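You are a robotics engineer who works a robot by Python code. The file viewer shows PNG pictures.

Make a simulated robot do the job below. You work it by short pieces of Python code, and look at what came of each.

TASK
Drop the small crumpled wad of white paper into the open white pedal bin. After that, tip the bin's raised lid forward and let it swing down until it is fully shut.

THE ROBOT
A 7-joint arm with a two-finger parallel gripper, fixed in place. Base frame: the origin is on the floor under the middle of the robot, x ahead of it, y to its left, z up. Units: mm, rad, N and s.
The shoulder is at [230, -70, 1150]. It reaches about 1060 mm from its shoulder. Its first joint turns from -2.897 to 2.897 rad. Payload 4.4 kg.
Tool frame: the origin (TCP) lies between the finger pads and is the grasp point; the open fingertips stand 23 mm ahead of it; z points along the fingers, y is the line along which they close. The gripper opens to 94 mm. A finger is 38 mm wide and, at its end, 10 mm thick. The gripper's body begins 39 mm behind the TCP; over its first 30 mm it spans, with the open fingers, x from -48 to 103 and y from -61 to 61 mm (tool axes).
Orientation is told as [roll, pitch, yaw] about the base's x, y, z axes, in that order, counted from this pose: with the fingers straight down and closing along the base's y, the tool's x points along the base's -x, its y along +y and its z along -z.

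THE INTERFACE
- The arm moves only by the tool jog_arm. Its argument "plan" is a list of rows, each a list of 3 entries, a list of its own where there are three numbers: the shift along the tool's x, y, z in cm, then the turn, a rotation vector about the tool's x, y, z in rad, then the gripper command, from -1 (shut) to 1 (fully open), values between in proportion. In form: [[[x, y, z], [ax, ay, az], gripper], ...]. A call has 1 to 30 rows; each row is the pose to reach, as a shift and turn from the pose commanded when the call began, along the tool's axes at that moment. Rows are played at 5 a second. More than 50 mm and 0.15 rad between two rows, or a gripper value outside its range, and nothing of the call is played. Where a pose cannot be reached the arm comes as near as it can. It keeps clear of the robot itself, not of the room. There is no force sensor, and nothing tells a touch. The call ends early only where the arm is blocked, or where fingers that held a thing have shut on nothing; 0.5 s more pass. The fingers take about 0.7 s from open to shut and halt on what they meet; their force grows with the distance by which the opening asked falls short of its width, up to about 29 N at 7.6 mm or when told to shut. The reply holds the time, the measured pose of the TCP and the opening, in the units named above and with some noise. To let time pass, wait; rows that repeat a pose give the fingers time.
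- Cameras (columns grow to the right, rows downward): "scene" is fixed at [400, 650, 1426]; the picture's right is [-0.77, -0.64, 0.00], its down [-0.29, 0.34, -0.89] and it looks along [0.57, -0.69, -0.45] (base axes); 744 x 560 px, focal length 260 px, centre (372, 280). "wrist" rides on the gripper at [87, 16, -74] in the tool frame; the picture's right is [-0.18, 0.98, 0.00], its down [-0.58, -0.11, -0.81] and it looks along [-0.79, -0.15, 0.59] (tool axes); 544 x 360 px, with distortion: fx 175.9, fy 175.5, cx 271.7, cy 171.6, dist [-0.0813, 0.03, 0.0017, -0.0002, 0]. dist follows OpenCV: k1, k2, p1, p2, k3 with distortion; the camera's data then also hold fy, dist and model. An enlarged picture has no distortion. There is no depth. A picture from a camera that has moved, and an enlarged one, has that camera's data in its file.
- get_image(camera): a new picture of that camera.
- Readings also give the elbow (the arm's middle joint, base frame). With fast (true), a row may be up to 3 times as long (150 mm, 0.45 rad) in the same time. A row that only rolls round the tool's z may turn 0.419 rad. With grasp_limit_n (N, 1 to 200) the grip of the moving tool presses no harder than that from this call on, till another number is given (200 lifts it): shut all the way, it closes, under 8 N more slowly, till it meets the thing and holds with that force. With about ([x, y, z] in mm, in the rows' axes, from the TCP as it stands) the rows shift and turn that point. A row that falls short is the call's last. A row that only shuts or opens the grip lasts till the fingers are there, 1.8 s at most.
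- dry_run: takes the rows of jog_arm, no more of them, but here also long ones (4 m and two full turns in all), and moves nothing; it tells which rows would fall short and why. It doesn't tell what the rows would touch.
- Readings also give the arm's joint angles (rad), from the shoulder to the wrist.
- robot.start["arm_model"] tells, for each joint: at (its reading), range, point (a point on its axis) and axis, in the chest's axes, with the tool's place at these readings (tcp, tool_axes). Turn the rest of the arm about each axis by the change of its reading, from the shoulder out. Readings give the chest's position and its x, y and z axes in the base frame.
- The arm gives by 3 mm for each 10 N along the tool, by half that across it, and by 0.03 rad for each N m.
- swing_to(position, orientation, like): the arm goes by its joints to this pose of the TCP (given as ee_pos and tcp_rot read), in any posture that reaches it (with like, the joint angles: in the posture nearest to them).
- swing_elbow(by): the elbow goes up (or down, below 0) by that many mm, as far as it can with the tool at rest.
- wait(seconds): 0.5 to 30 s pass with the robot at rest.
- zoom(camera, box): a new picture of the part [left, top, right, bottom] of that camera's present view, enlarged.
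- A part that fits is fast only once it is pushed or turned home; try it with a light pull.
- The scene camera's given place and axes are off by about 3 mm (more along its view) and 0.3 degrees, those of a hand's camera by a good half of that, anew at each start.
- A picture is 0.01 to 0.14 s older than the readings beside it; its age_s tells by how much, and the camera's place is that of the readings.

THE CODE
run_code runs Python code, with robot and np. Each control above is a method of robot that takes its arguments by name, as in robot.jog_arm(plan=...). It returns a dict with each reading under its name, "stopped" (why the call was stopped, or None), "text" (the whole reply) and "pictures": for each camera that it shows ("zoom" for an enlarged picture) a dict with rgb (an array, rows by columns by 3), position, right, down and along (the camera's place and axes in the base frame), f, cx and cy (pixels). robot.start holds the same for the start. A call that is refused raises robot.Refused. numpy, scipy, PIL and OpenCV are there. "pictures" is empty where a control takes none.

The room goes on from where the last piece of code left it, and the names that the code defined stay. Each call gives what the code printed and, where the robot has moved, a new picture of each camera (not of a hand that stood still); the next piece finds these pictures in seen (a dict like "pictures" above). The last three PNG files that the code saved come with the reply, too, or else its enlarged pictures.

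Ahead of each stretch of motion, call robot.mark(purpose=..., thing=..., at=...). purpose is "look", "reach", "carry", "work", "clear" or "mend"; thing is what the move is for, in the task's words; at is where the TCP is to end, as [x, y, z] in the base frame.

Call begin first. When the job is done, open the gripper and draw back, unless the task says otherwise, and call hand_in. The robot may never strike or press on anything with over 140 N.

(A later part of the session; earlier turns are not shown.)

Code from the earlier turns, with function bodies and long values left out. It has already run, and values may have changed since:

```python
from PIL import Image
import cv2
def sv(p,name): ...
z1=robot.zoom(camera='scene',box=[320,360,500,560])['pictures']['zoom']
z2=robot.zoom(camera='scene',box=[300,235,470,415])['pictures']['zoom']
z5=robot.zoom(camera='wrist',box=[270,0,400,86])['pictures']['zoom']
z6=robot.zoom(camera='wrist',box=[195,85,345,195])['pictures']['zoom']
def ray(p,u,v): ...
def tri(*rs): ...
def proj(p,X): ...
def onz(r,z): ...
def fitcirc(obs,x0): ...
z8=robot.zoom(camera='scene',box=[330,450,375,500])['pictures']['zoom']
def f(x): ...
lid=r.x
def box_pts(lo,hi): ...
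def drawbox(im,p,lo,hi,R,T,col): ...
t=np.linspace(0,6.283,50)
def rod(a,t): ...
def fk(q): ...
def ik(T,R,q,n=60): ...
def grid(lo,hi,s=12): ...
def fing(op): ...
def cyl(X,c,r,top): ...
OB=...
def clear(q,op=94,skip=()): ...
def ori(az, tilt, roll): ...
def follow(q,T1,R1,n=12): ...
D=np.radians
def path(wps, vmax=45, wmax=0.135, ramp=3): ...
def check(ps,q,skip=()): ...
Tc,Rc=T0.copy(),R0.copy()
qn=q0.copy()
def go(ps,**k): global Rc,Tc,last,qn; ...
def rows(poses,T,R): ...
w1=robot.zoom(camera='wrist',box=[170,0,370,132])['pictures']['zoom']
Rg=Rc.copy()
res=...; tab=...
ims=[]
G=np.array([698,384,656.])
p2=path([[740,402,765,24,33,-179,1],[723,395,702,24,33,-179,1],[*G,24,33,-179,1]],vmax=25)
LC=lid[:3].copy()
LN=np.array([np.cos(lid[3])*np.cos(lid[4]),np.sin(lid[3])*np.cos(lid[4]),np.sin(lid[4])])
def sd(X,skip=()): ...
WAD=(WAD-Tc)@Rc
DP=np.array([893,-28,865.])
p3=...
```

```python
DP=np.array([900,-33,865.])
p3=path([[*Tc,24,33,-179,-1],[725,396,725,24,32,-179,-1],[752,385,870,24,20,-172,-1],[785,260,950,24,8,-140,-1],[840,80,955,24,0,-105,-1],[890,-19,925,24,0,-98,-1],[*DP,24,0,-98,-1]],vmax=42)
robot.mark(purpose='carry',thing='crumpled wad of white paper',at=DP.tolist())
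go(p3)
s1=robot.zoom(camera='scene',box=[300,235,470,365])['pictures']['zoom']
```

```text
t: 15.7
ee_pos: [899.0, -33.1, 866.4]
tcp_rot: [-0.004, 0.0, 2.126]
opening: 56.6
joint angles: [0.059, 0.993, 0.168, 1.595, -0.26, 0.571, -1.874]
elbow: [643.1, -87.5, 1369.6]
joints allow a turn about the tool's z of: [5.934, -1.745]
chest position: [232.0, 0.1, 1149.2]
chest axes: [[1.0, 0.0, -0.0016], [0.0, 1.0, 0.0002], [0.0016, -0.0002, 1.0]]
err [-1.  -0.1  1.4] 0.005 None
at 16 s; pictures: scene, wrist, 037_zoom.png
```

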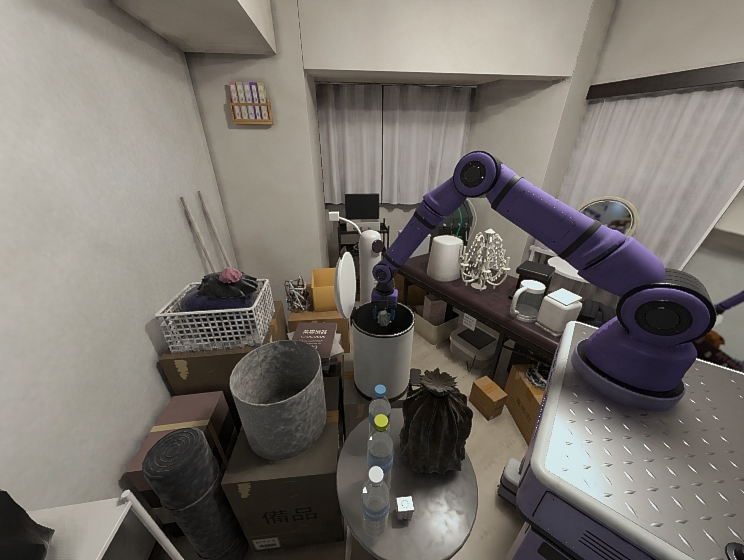

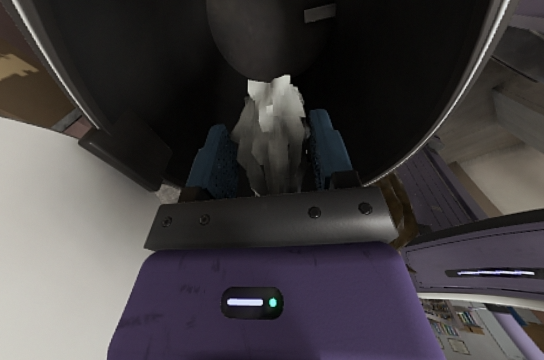

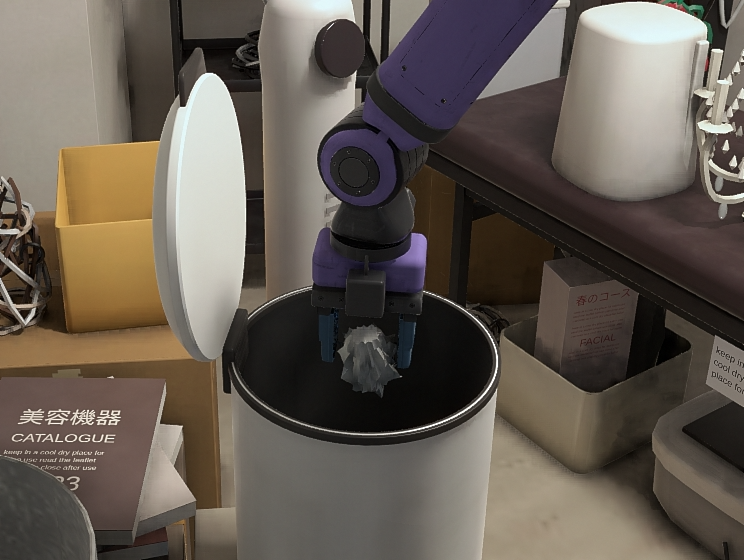

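```python
robot.mark(purpose='clear',thing='crumpled wad of white paper',at=DP.tolist())
go([(Tc,Rc,1)])
w1=robot.zoom(camera='wrist',box=[170,0,370,132])['pictures']['zoom']
s1=robot.zoom(camera='scene',box=[300,200,470,365])['pictures']['zoom']
```

```text
t: 16.3
ee_pos: [899.3, -33.3, 865.9]
tcp_rot: [-0.002, -0.002, 2.126]
opening: 94.0
joint angles: [0.059, 0.995, 0.169, 1.593, -0.26, 0.572, -1.874]
elbow: [643.5, -86.8, 1371.9]
joints allow a turn about the tool's z of: [5.934, -1.745]
chest position: [232.1, 0.1, 1149.2]
chest axes: [[1.0, 0.0, -0.0016], [0.0, 1.0, 0.0002], [0.0016, -0.0002, 1.0]]
err [-0.7 -0.3  0.9] 0.004 None
at 16 s; pictures: scene, wrist, 040_zoom.png, 041_zoom.png
```

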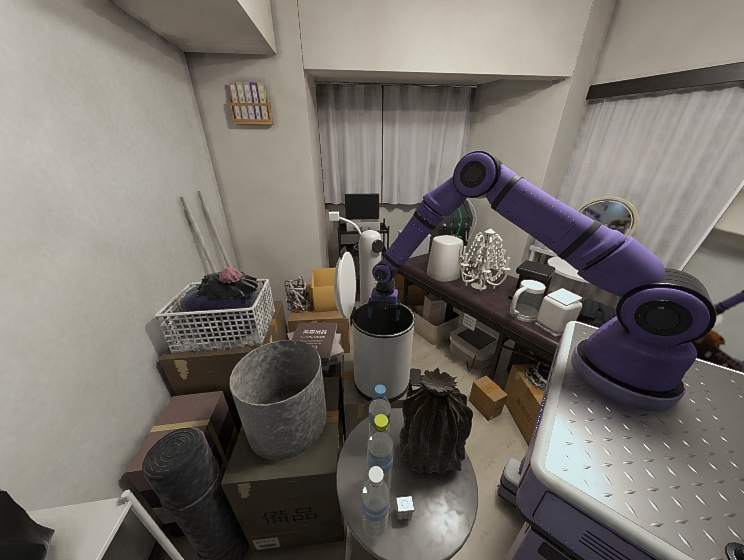

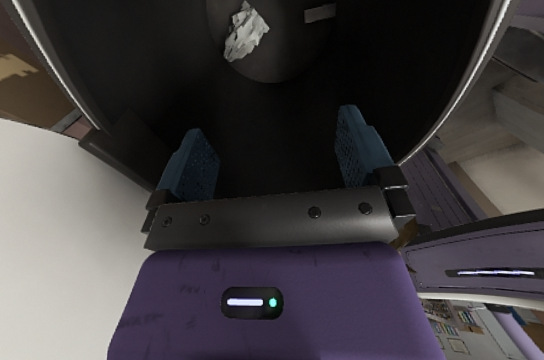

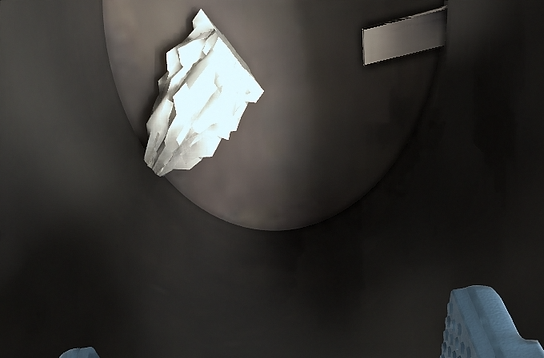

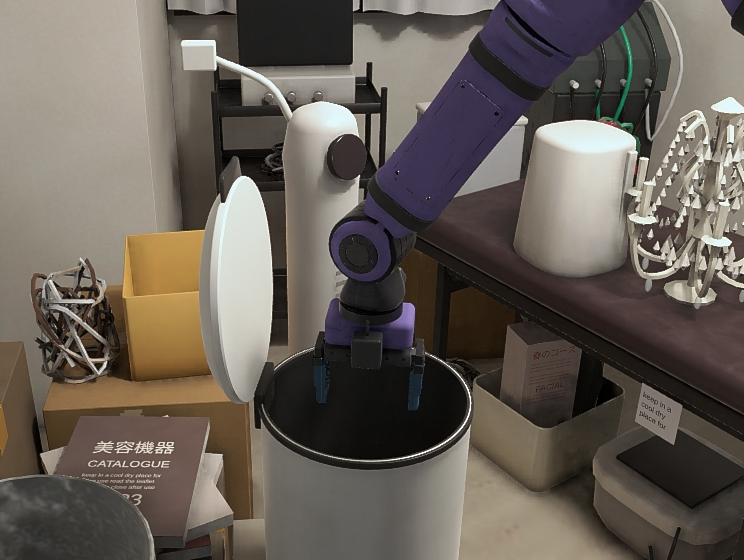

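```python
print('vents',tri(ray(z2,346,118),ray(z6,106,232)),tri(ray(z2,346,200),ray(z6,124,150)))
o,d=ray(s1,199,54)
for s in (900,1000,1100,1200,1300): print('head',o+d*s,proj(robot.start['pictures']['wrist'],o+d*s))
o,d=ray(s1,318,108)
for s in (900,1000,1100,1200,1300): print('top',o+d*s,proj(robot.start['pictures']['wrist'],o+d*s))
s2=robot.zoom(camera='scene',box=[310,195,410,290])['pictures']['zoom']
Image.fromarray(s2['rgb']).save('a.png')
Image.fromarray(robot.start['pictures']['wrist']['rgb']).resize((1088,720)).save('b.png')
```

```text
vents (array([1095.2, -258.6,  868. ]), array([31.6, 31.6])) (array([1037.8, -210.9,  756.5]), array([45.2, 45.2]))
head [1052.7   62.3 1229.6] [[281.  219.7]]
head [1125.2   -3.  1207.7] [[267.5 222.1]]
head [1197.8  -68.3 1185.9] [[256.7 224. ]]
head [1270.3 -133.6 1164.1] [[247.9 225.5]]
head [1342.8 -198.9 1142.3] [[240.7 226.7]]
top [ 960.1   -8.8 1176.6] [[256.2 196.5]]
top [1022.4  -82.  1148.9] [[242.3 199.3]]
top [1084.6 -155.2 1121.1] [[231.3 201.6]]
top [1146.9 -228.4 1093.4] [[222.4 203.4]]
top [1209.1 -301.6 1065.7] [[215.1 204.8]]
at 16 s; pictures: a.png, b.png
```

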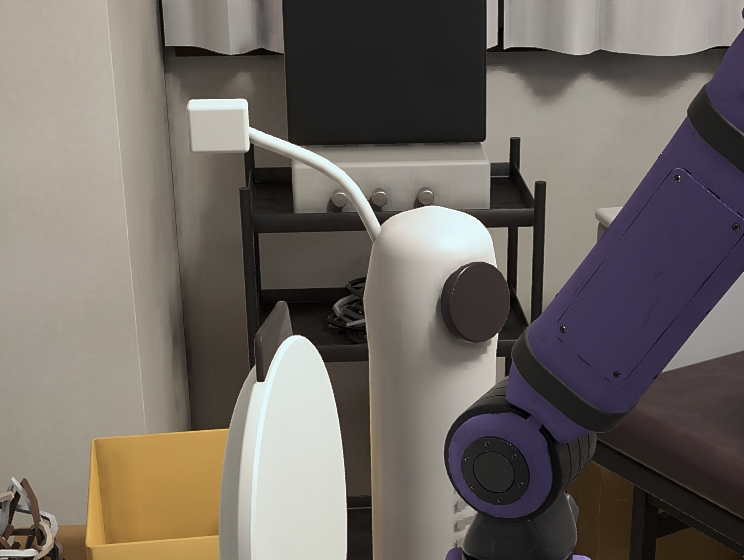

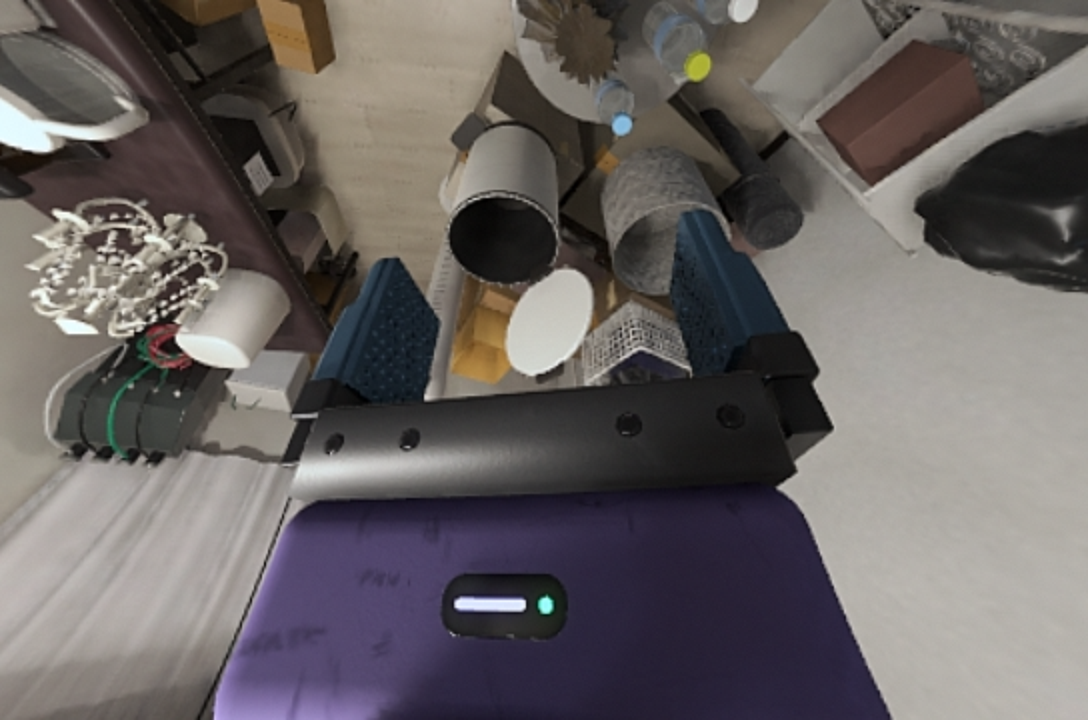

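```python
U=np.array([np.cos(D(32)),np.sin(D(32)),0])
def L(s,z): return np.array([1035,46,z])+s*U
p4=path([[*Tc,32,0,-90,1],[*L(-128,1040),32,-4,-90,-0.3],[*L(-70,1145),32,-10,-90,-1],[*L(0,1163),32,-12,-90,-1],[*L(35,1148),32,-12,-90,-1],[*L(38,1110),32,-12,-90,-1]],vmax=36)
print(len(p4));q=check(p4,qn,skip=('bin',))
print(robot.dry_run(plan=rows(p4,Tc,Rc))['text'])
```

```text
15
[900.1 -32.9 876.6] 0.0 {'fing': (74, 'lid'), 'body': (75, 'lid'), 'wrist': (88, 'lid'), 'fore': (91, 'lid'), 'up': (283, 'lid')} [0.06, 0.98, 0.17, 1.59, -0.26, 0.59, -1.88]
[901.3 -32.5 899.6] 0.0 {'fing': (79, 'lid'), 'body': (76, 'lid'), 'wrist': (89, 'lid'), 'fore': (92, 'lid'), 'up': (298, 'lid')} [0.07, 0.95, 0.18, 1.6, -0.25, 0.62, -1.88]
[905.  -31.1 934.1] 0.0 {'fing': (84, 'lid'), 'body': (75, 'lid'), 'wrist': (90, 'lid'), 'fore': (93, 'lid'), 'up': (320, 'lid')} [0.08, 0.89, 0.2, 1.6, -0.24, 0.66, -1.89]
[910.5 -28.8 968.2] 0.0 {'fing': (86, 'lid'), 'body': (72, 'lid'), 'wrist': (94, 'ltab'), 'fore': (97, 'lid'), 'up': (341, 'lid')} [0.09, 0.85, 0.22, 1.59, -0.23, 0.7, -1.9]
[ 917.5  -25.8 1002. ] 0.0 {'fing': (87, 'lid'), 'body': (68, 'lid'), 'wrist': (102, 'ltab'), 'fore': (106, 'ltab'), 'up': (361, 'lid')} [0.1, 0.81, 0.23, 1.57, -0.21, 0.74, -1.91]
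[ 925.4  -22.3 1035.6] 0.0 {'fing': (86, 'lid'), 'body': (62, 'lid'), 'wrist': (117, 'ltab'), 'fore': (120, 'ltab'), 'up': (380, 'lid')} [0.1, 0.77, 0.25, 1.55, -0.2, 0.79, -1.92]
[ 934.4  -17.5 1068.7] 0.0 {'fing': (84, 'lid'), 'body': (58, 'lid'), 'wrist': (136, 'ltab'), 'fore': (137, 'ltab'), 'up': (384, 'bag')} [0.11, 0.75, 0.27, 1.51, -0.19, 0.83, -1.93]
[ 945.9  -10.2 1100.6] 0.0 {'fing': (77, 'lid'), 'body': (59, 'ltab'), 'wrist': (156, 'ltab'), 'fore': (156, 'ltab'), 'up': (386, 'bag')} [0.11, 0.72, 0.28, 1.47, -0.17, 0.87, -1.93]
[ 961.3   -0.2 1129.9] 0.0 {'fing': (66, 'lid'), 'body': (72, 'ltab'), 'wrist': (176, 'ltab'), 'fore': (173, 'ltab'), 'up': (386, 'bag')} [0.1, 0.72, 0.29, 1.4, -0.16, 0.91, -1.93]
[ 984.7   14.6 1150.1] 0.0 {'fing': (45, 'ltab'), 'body': (86, 'ltab'), 'wrist': (184, 'ltab'), 'fore': (179, 'ltab'), 'up': (382, 'bag')} [0.08, 0.74, 0.3, 1.3, -0.15, 0.95, -1.93]
[1012.8   32.2 1160. ] 0.0 {'fing': (27, 'ltab'), 'body': (90, 'ltab'), 'wrist': (185, 'ltab'), 'fore': (177, 'ltab'), 'up': (374, 'bag')} [0.05, 0.8, 0.3, 1.18, -0.16, 1.01, -1.91]
[1042.    50.4 1162.1] 0.0 {'fing': (23, 'ltab'), 'body': (85, 'ltab'), 'wrist': (180, 'ltab'), 'fore': (170, 'ltab'), 'up': (356, 'ltab')} [0.01, 0.88, 0.29, 1.02, -0.16, 1.08, -1.9]
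[1065.3   64.9 1144.6] 0.0 {'fing': (25, 'ltab'), 'body': (62, 'ltab'), 'wrist': (158, 'ltab'), 'fore': (149, 'ltab'), 'up': (318, 'ltab')} [-0.02, 0.96, 0.29, 0.9, -0.17, 1.11, -1.9]
[1067.1   66.  1121.6] 0.0 {'fing': (15, 'lid'), 'body': (38, 'ltab'), 'wrist': (135, 'ltab'), 'fore': (126, 'ltab'), 'up': (305, 'ltab')} [-0.02, 0.98, 0.28, 0.91, -0.18, 1.08, -1.9]
[1067.2   66.1 1110. ] 0.0 {'fing': (13, 'lid'), 'body': (27, 'ltab'), 'wrist': (124, 'ltab'), 'fore': (114, 'ltab'), 'up': (299, 'ltab')} [-0.02, 0.99, 0.28, 0.92, -0.18, 1.06, -1.9]
every row is in reach
at 16 s; pictures: scene, wrist
```

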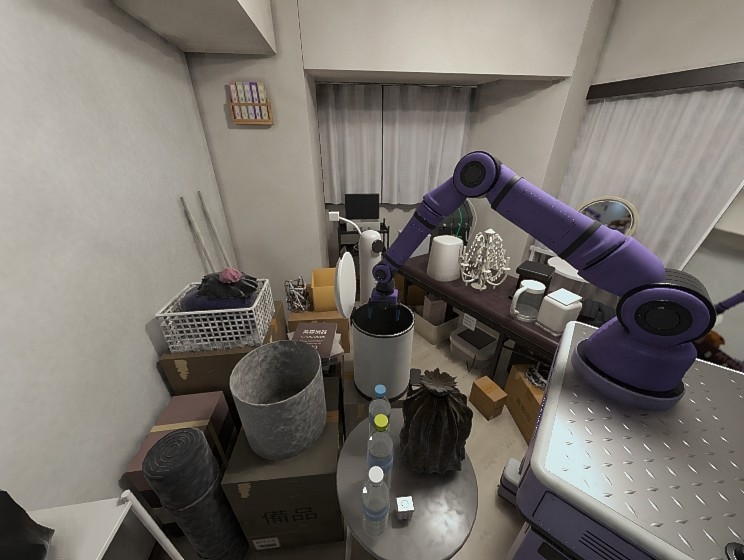

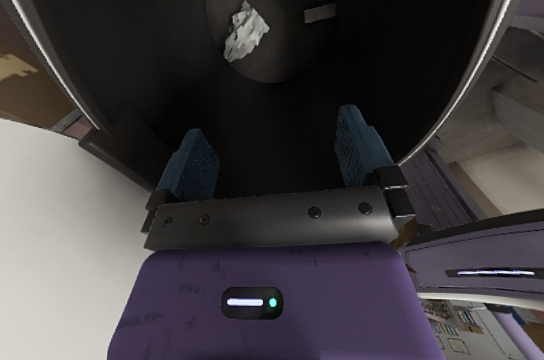

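```python
robot.mark(purpose='reach',thing="bin's raised lid",at=p4[-1][0].tolist())
go(p4)
s1=robot.zoom(camera='scene',box=[290,205,430,335])['pictures']['zoom']
```

```text
t: 20.0
ee_pos: [1065.8, 66.0, 1113.3]
tcp_rot: [-0.211, -0.002, 2.129]
opening: 26.7
joint angles: [-0.019, 0.979, 0.291, 0.934, -0.182, 1.058, -1.894]
elbow: [640.6, -49.9, 1377.5]
joints allow a turn about the tool's z of: [5.411, -1.222]
chest position: [232.2, 0.3, 1149.2]
chest axes: [[1.0, 0.0002, -0.0017], [-0.0002, 1.0, 0.0001], [0.0017, -0.0001, 1.0]]
err [-1.4 -0.1  3.3] 0.003 None
at 20 s; pictures: scene, wrist, 047_zoom.png
```

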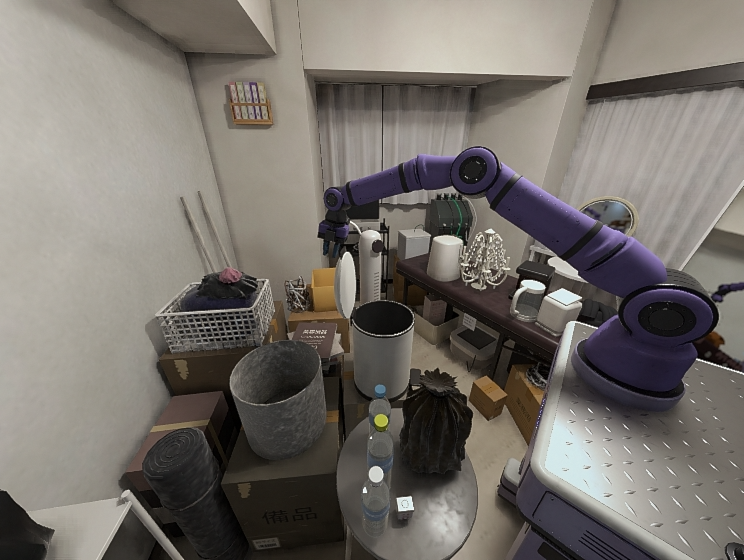

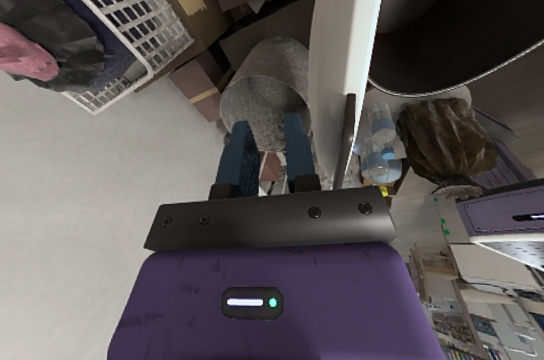

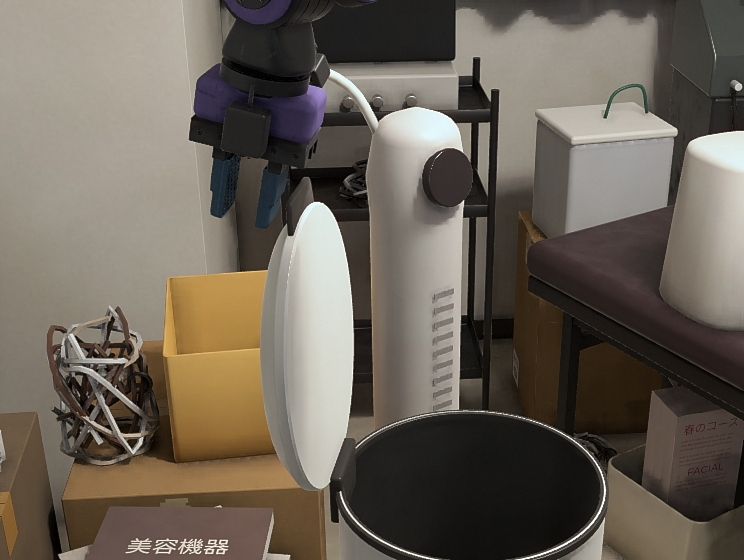

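```python
p5=path([[*Tc,32,-12,-90,-1],[*L(0,1108),32,-10,-90,-1],[*L(-45,1106),32,-8,-90,-1],[*L(-90,1101),32,-6,-90,-1]],vmax=18)
robot.mark(purpose='work',thing="bin's raised lid",at=p5[-1][0].tolist())
go(p5)
s1=robot.zoom(camera='scene',box=[290,215,450,405])['pictures']['zoom']
```

```text
t: 22.8
ee_pos: [957.8, -1.6, 1101.5]
tcp_rot: [-0.105, -0.003, 2.126]
opening: 0.1
joint angles: [0.096, 0.747, 0.29, 1.414, -0.188, 0.911, -1.909]
elbow: [578.1, -90.7, 1464.9]
joints allow a turn about the tool's z of: [5.76, -1.571]
chest position: [232.0, 0.1, 1149.2]
chest axes: [[1.0, 0.0, -0.0016], [0.0, 1.0, 0.0002], [0.0016, -0.0002, 1.0]]
err [-0.9  0.1  0.5] 0.004 None
at 23 s; pictures: scene, wrist, 050_zoom.png
```

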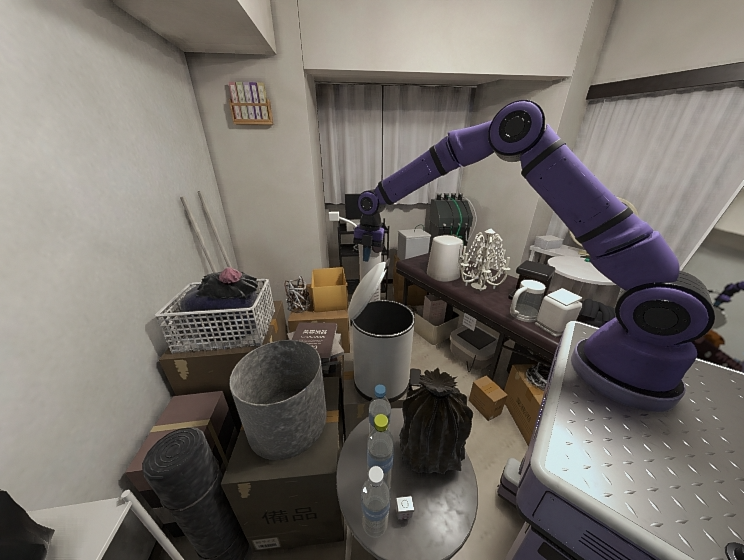

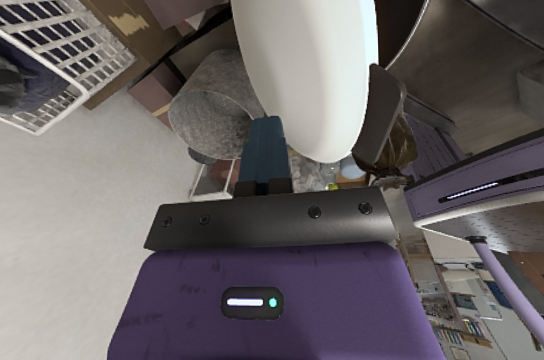

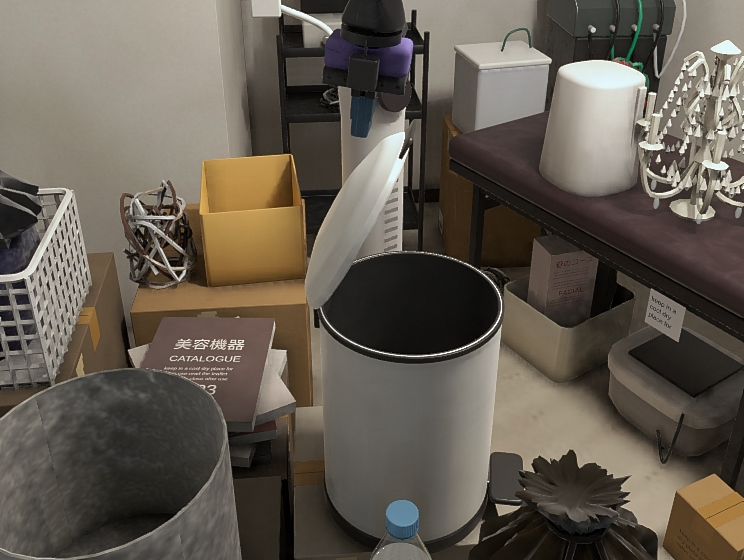

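```python
s1=robot.zoom(camera='scene',box=[330,270,440,355])
print(s1['text'])
```

```text
6.59 times; it has an f, cx and cy of its own
at 24 s; pictures: 052_zoom.png
```

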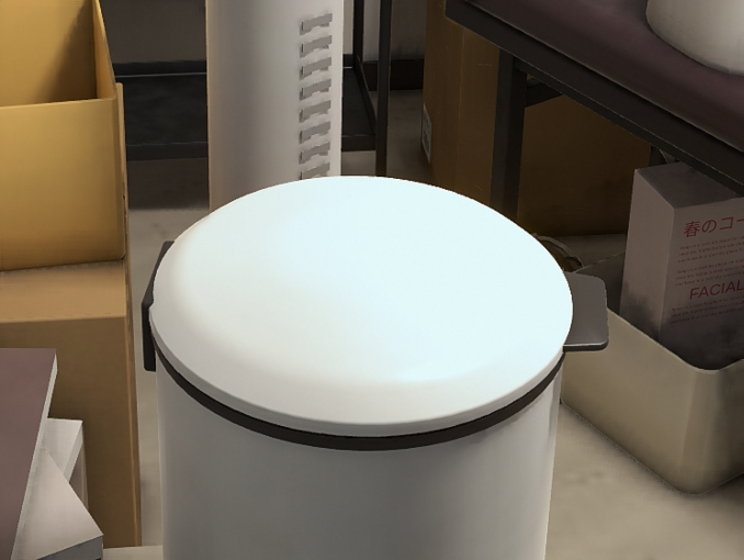

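```python
p6=path([[*Tc,32,-6,-90,-0.4],[*L(-170,1180),32,-6,-90,1]],vmax=35)
robot.mark(purpose='clear',thing="bin's lid",at=p6[-1][0].tolist())
go(p6,grasp_limit_n=200)
e1=robot.zoom(camera='scene',box=[320,360,500,560])['pictures']['zoom']
e2=robot.zoom(camera='scene',box=[300,235,470,415])['pictures']['zoom']
Image.fromarray(np.hstack([z1['rgb'],e1['rgb']])).save('a.png');Image.fromarray(np.hstack([z2['rgb'],e2['rgb']])).save('b.png')
```

```text
t: 25.5
ee_pos: [888.7, -44.4, 1180.6]
tcp_rot: [-0.109, -0.001, 2.127]
opening: 93.7
joint angles: [0.208, 0.532, 0.33, 1.597, -0.141, 0.942, -1.979]
elbow: [500.4, -112.2, 1532.5]
joints allow a turn about the tool's z of: [5.76, -1.745]
chest position: [231.9, 0.1, 1149.3]
chest axes: [[1.0, 0.0, -0.0015], [0.0, 1.0, 0.0003], [0.0015, -0.0003, 1.0]]
err [-2.1 -0.3  0.6] 0.005 None
at 26 s; pictures: scene, wrist, a.png, b.png
```

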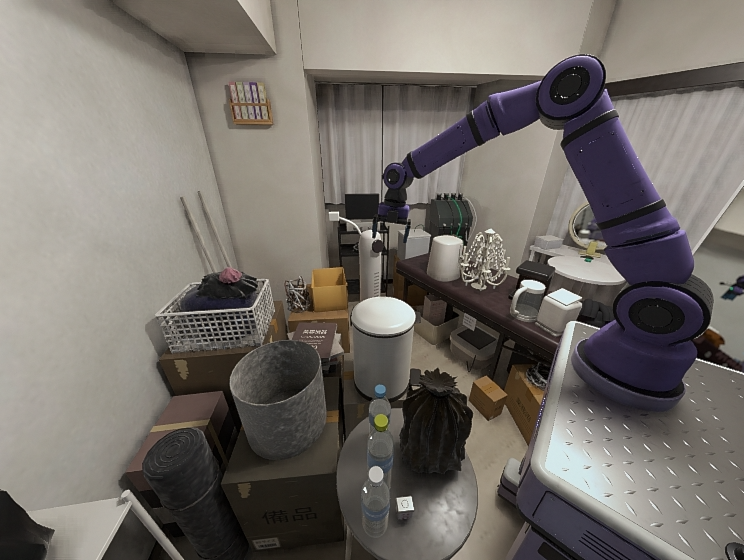

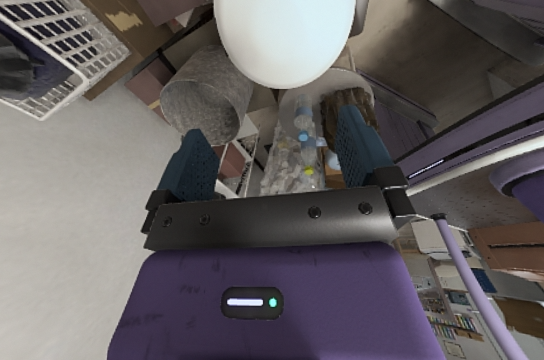

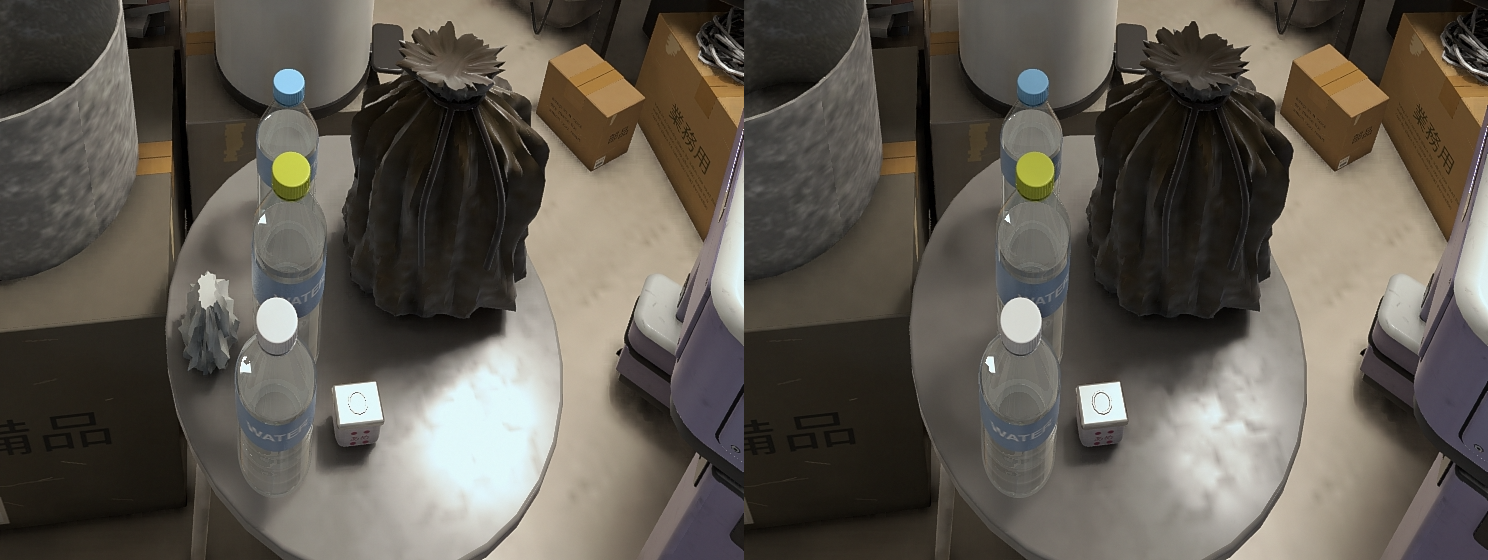

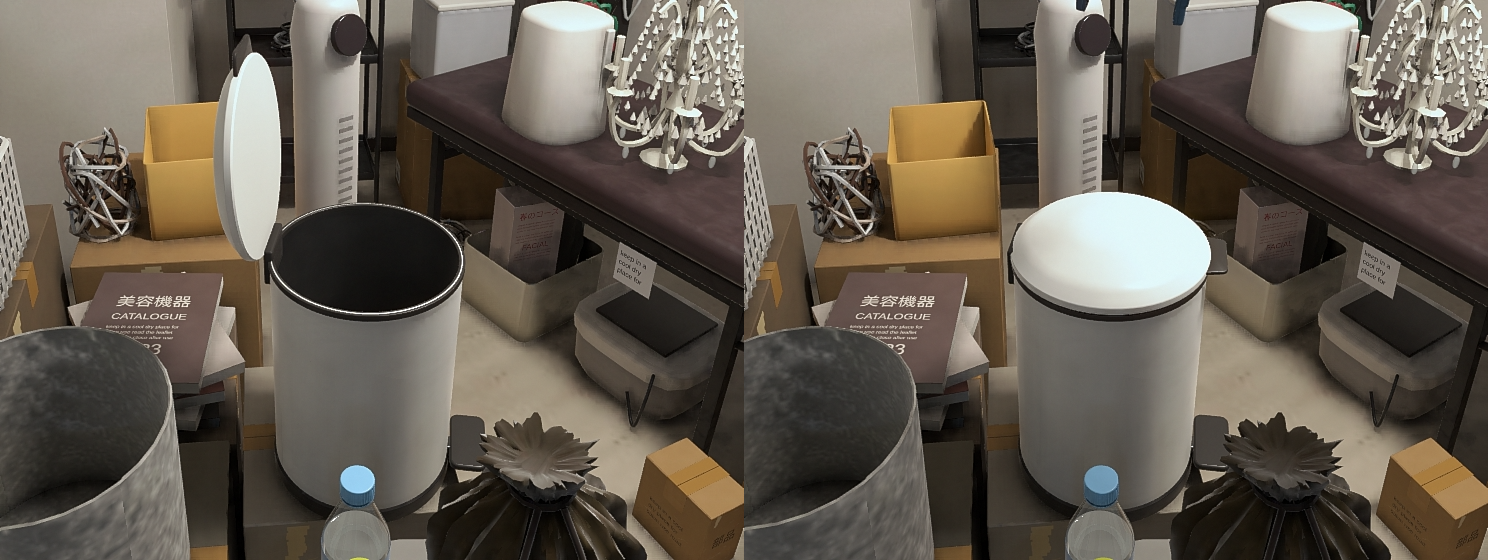

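Request:
hand_in()

```text
Handed in.
```

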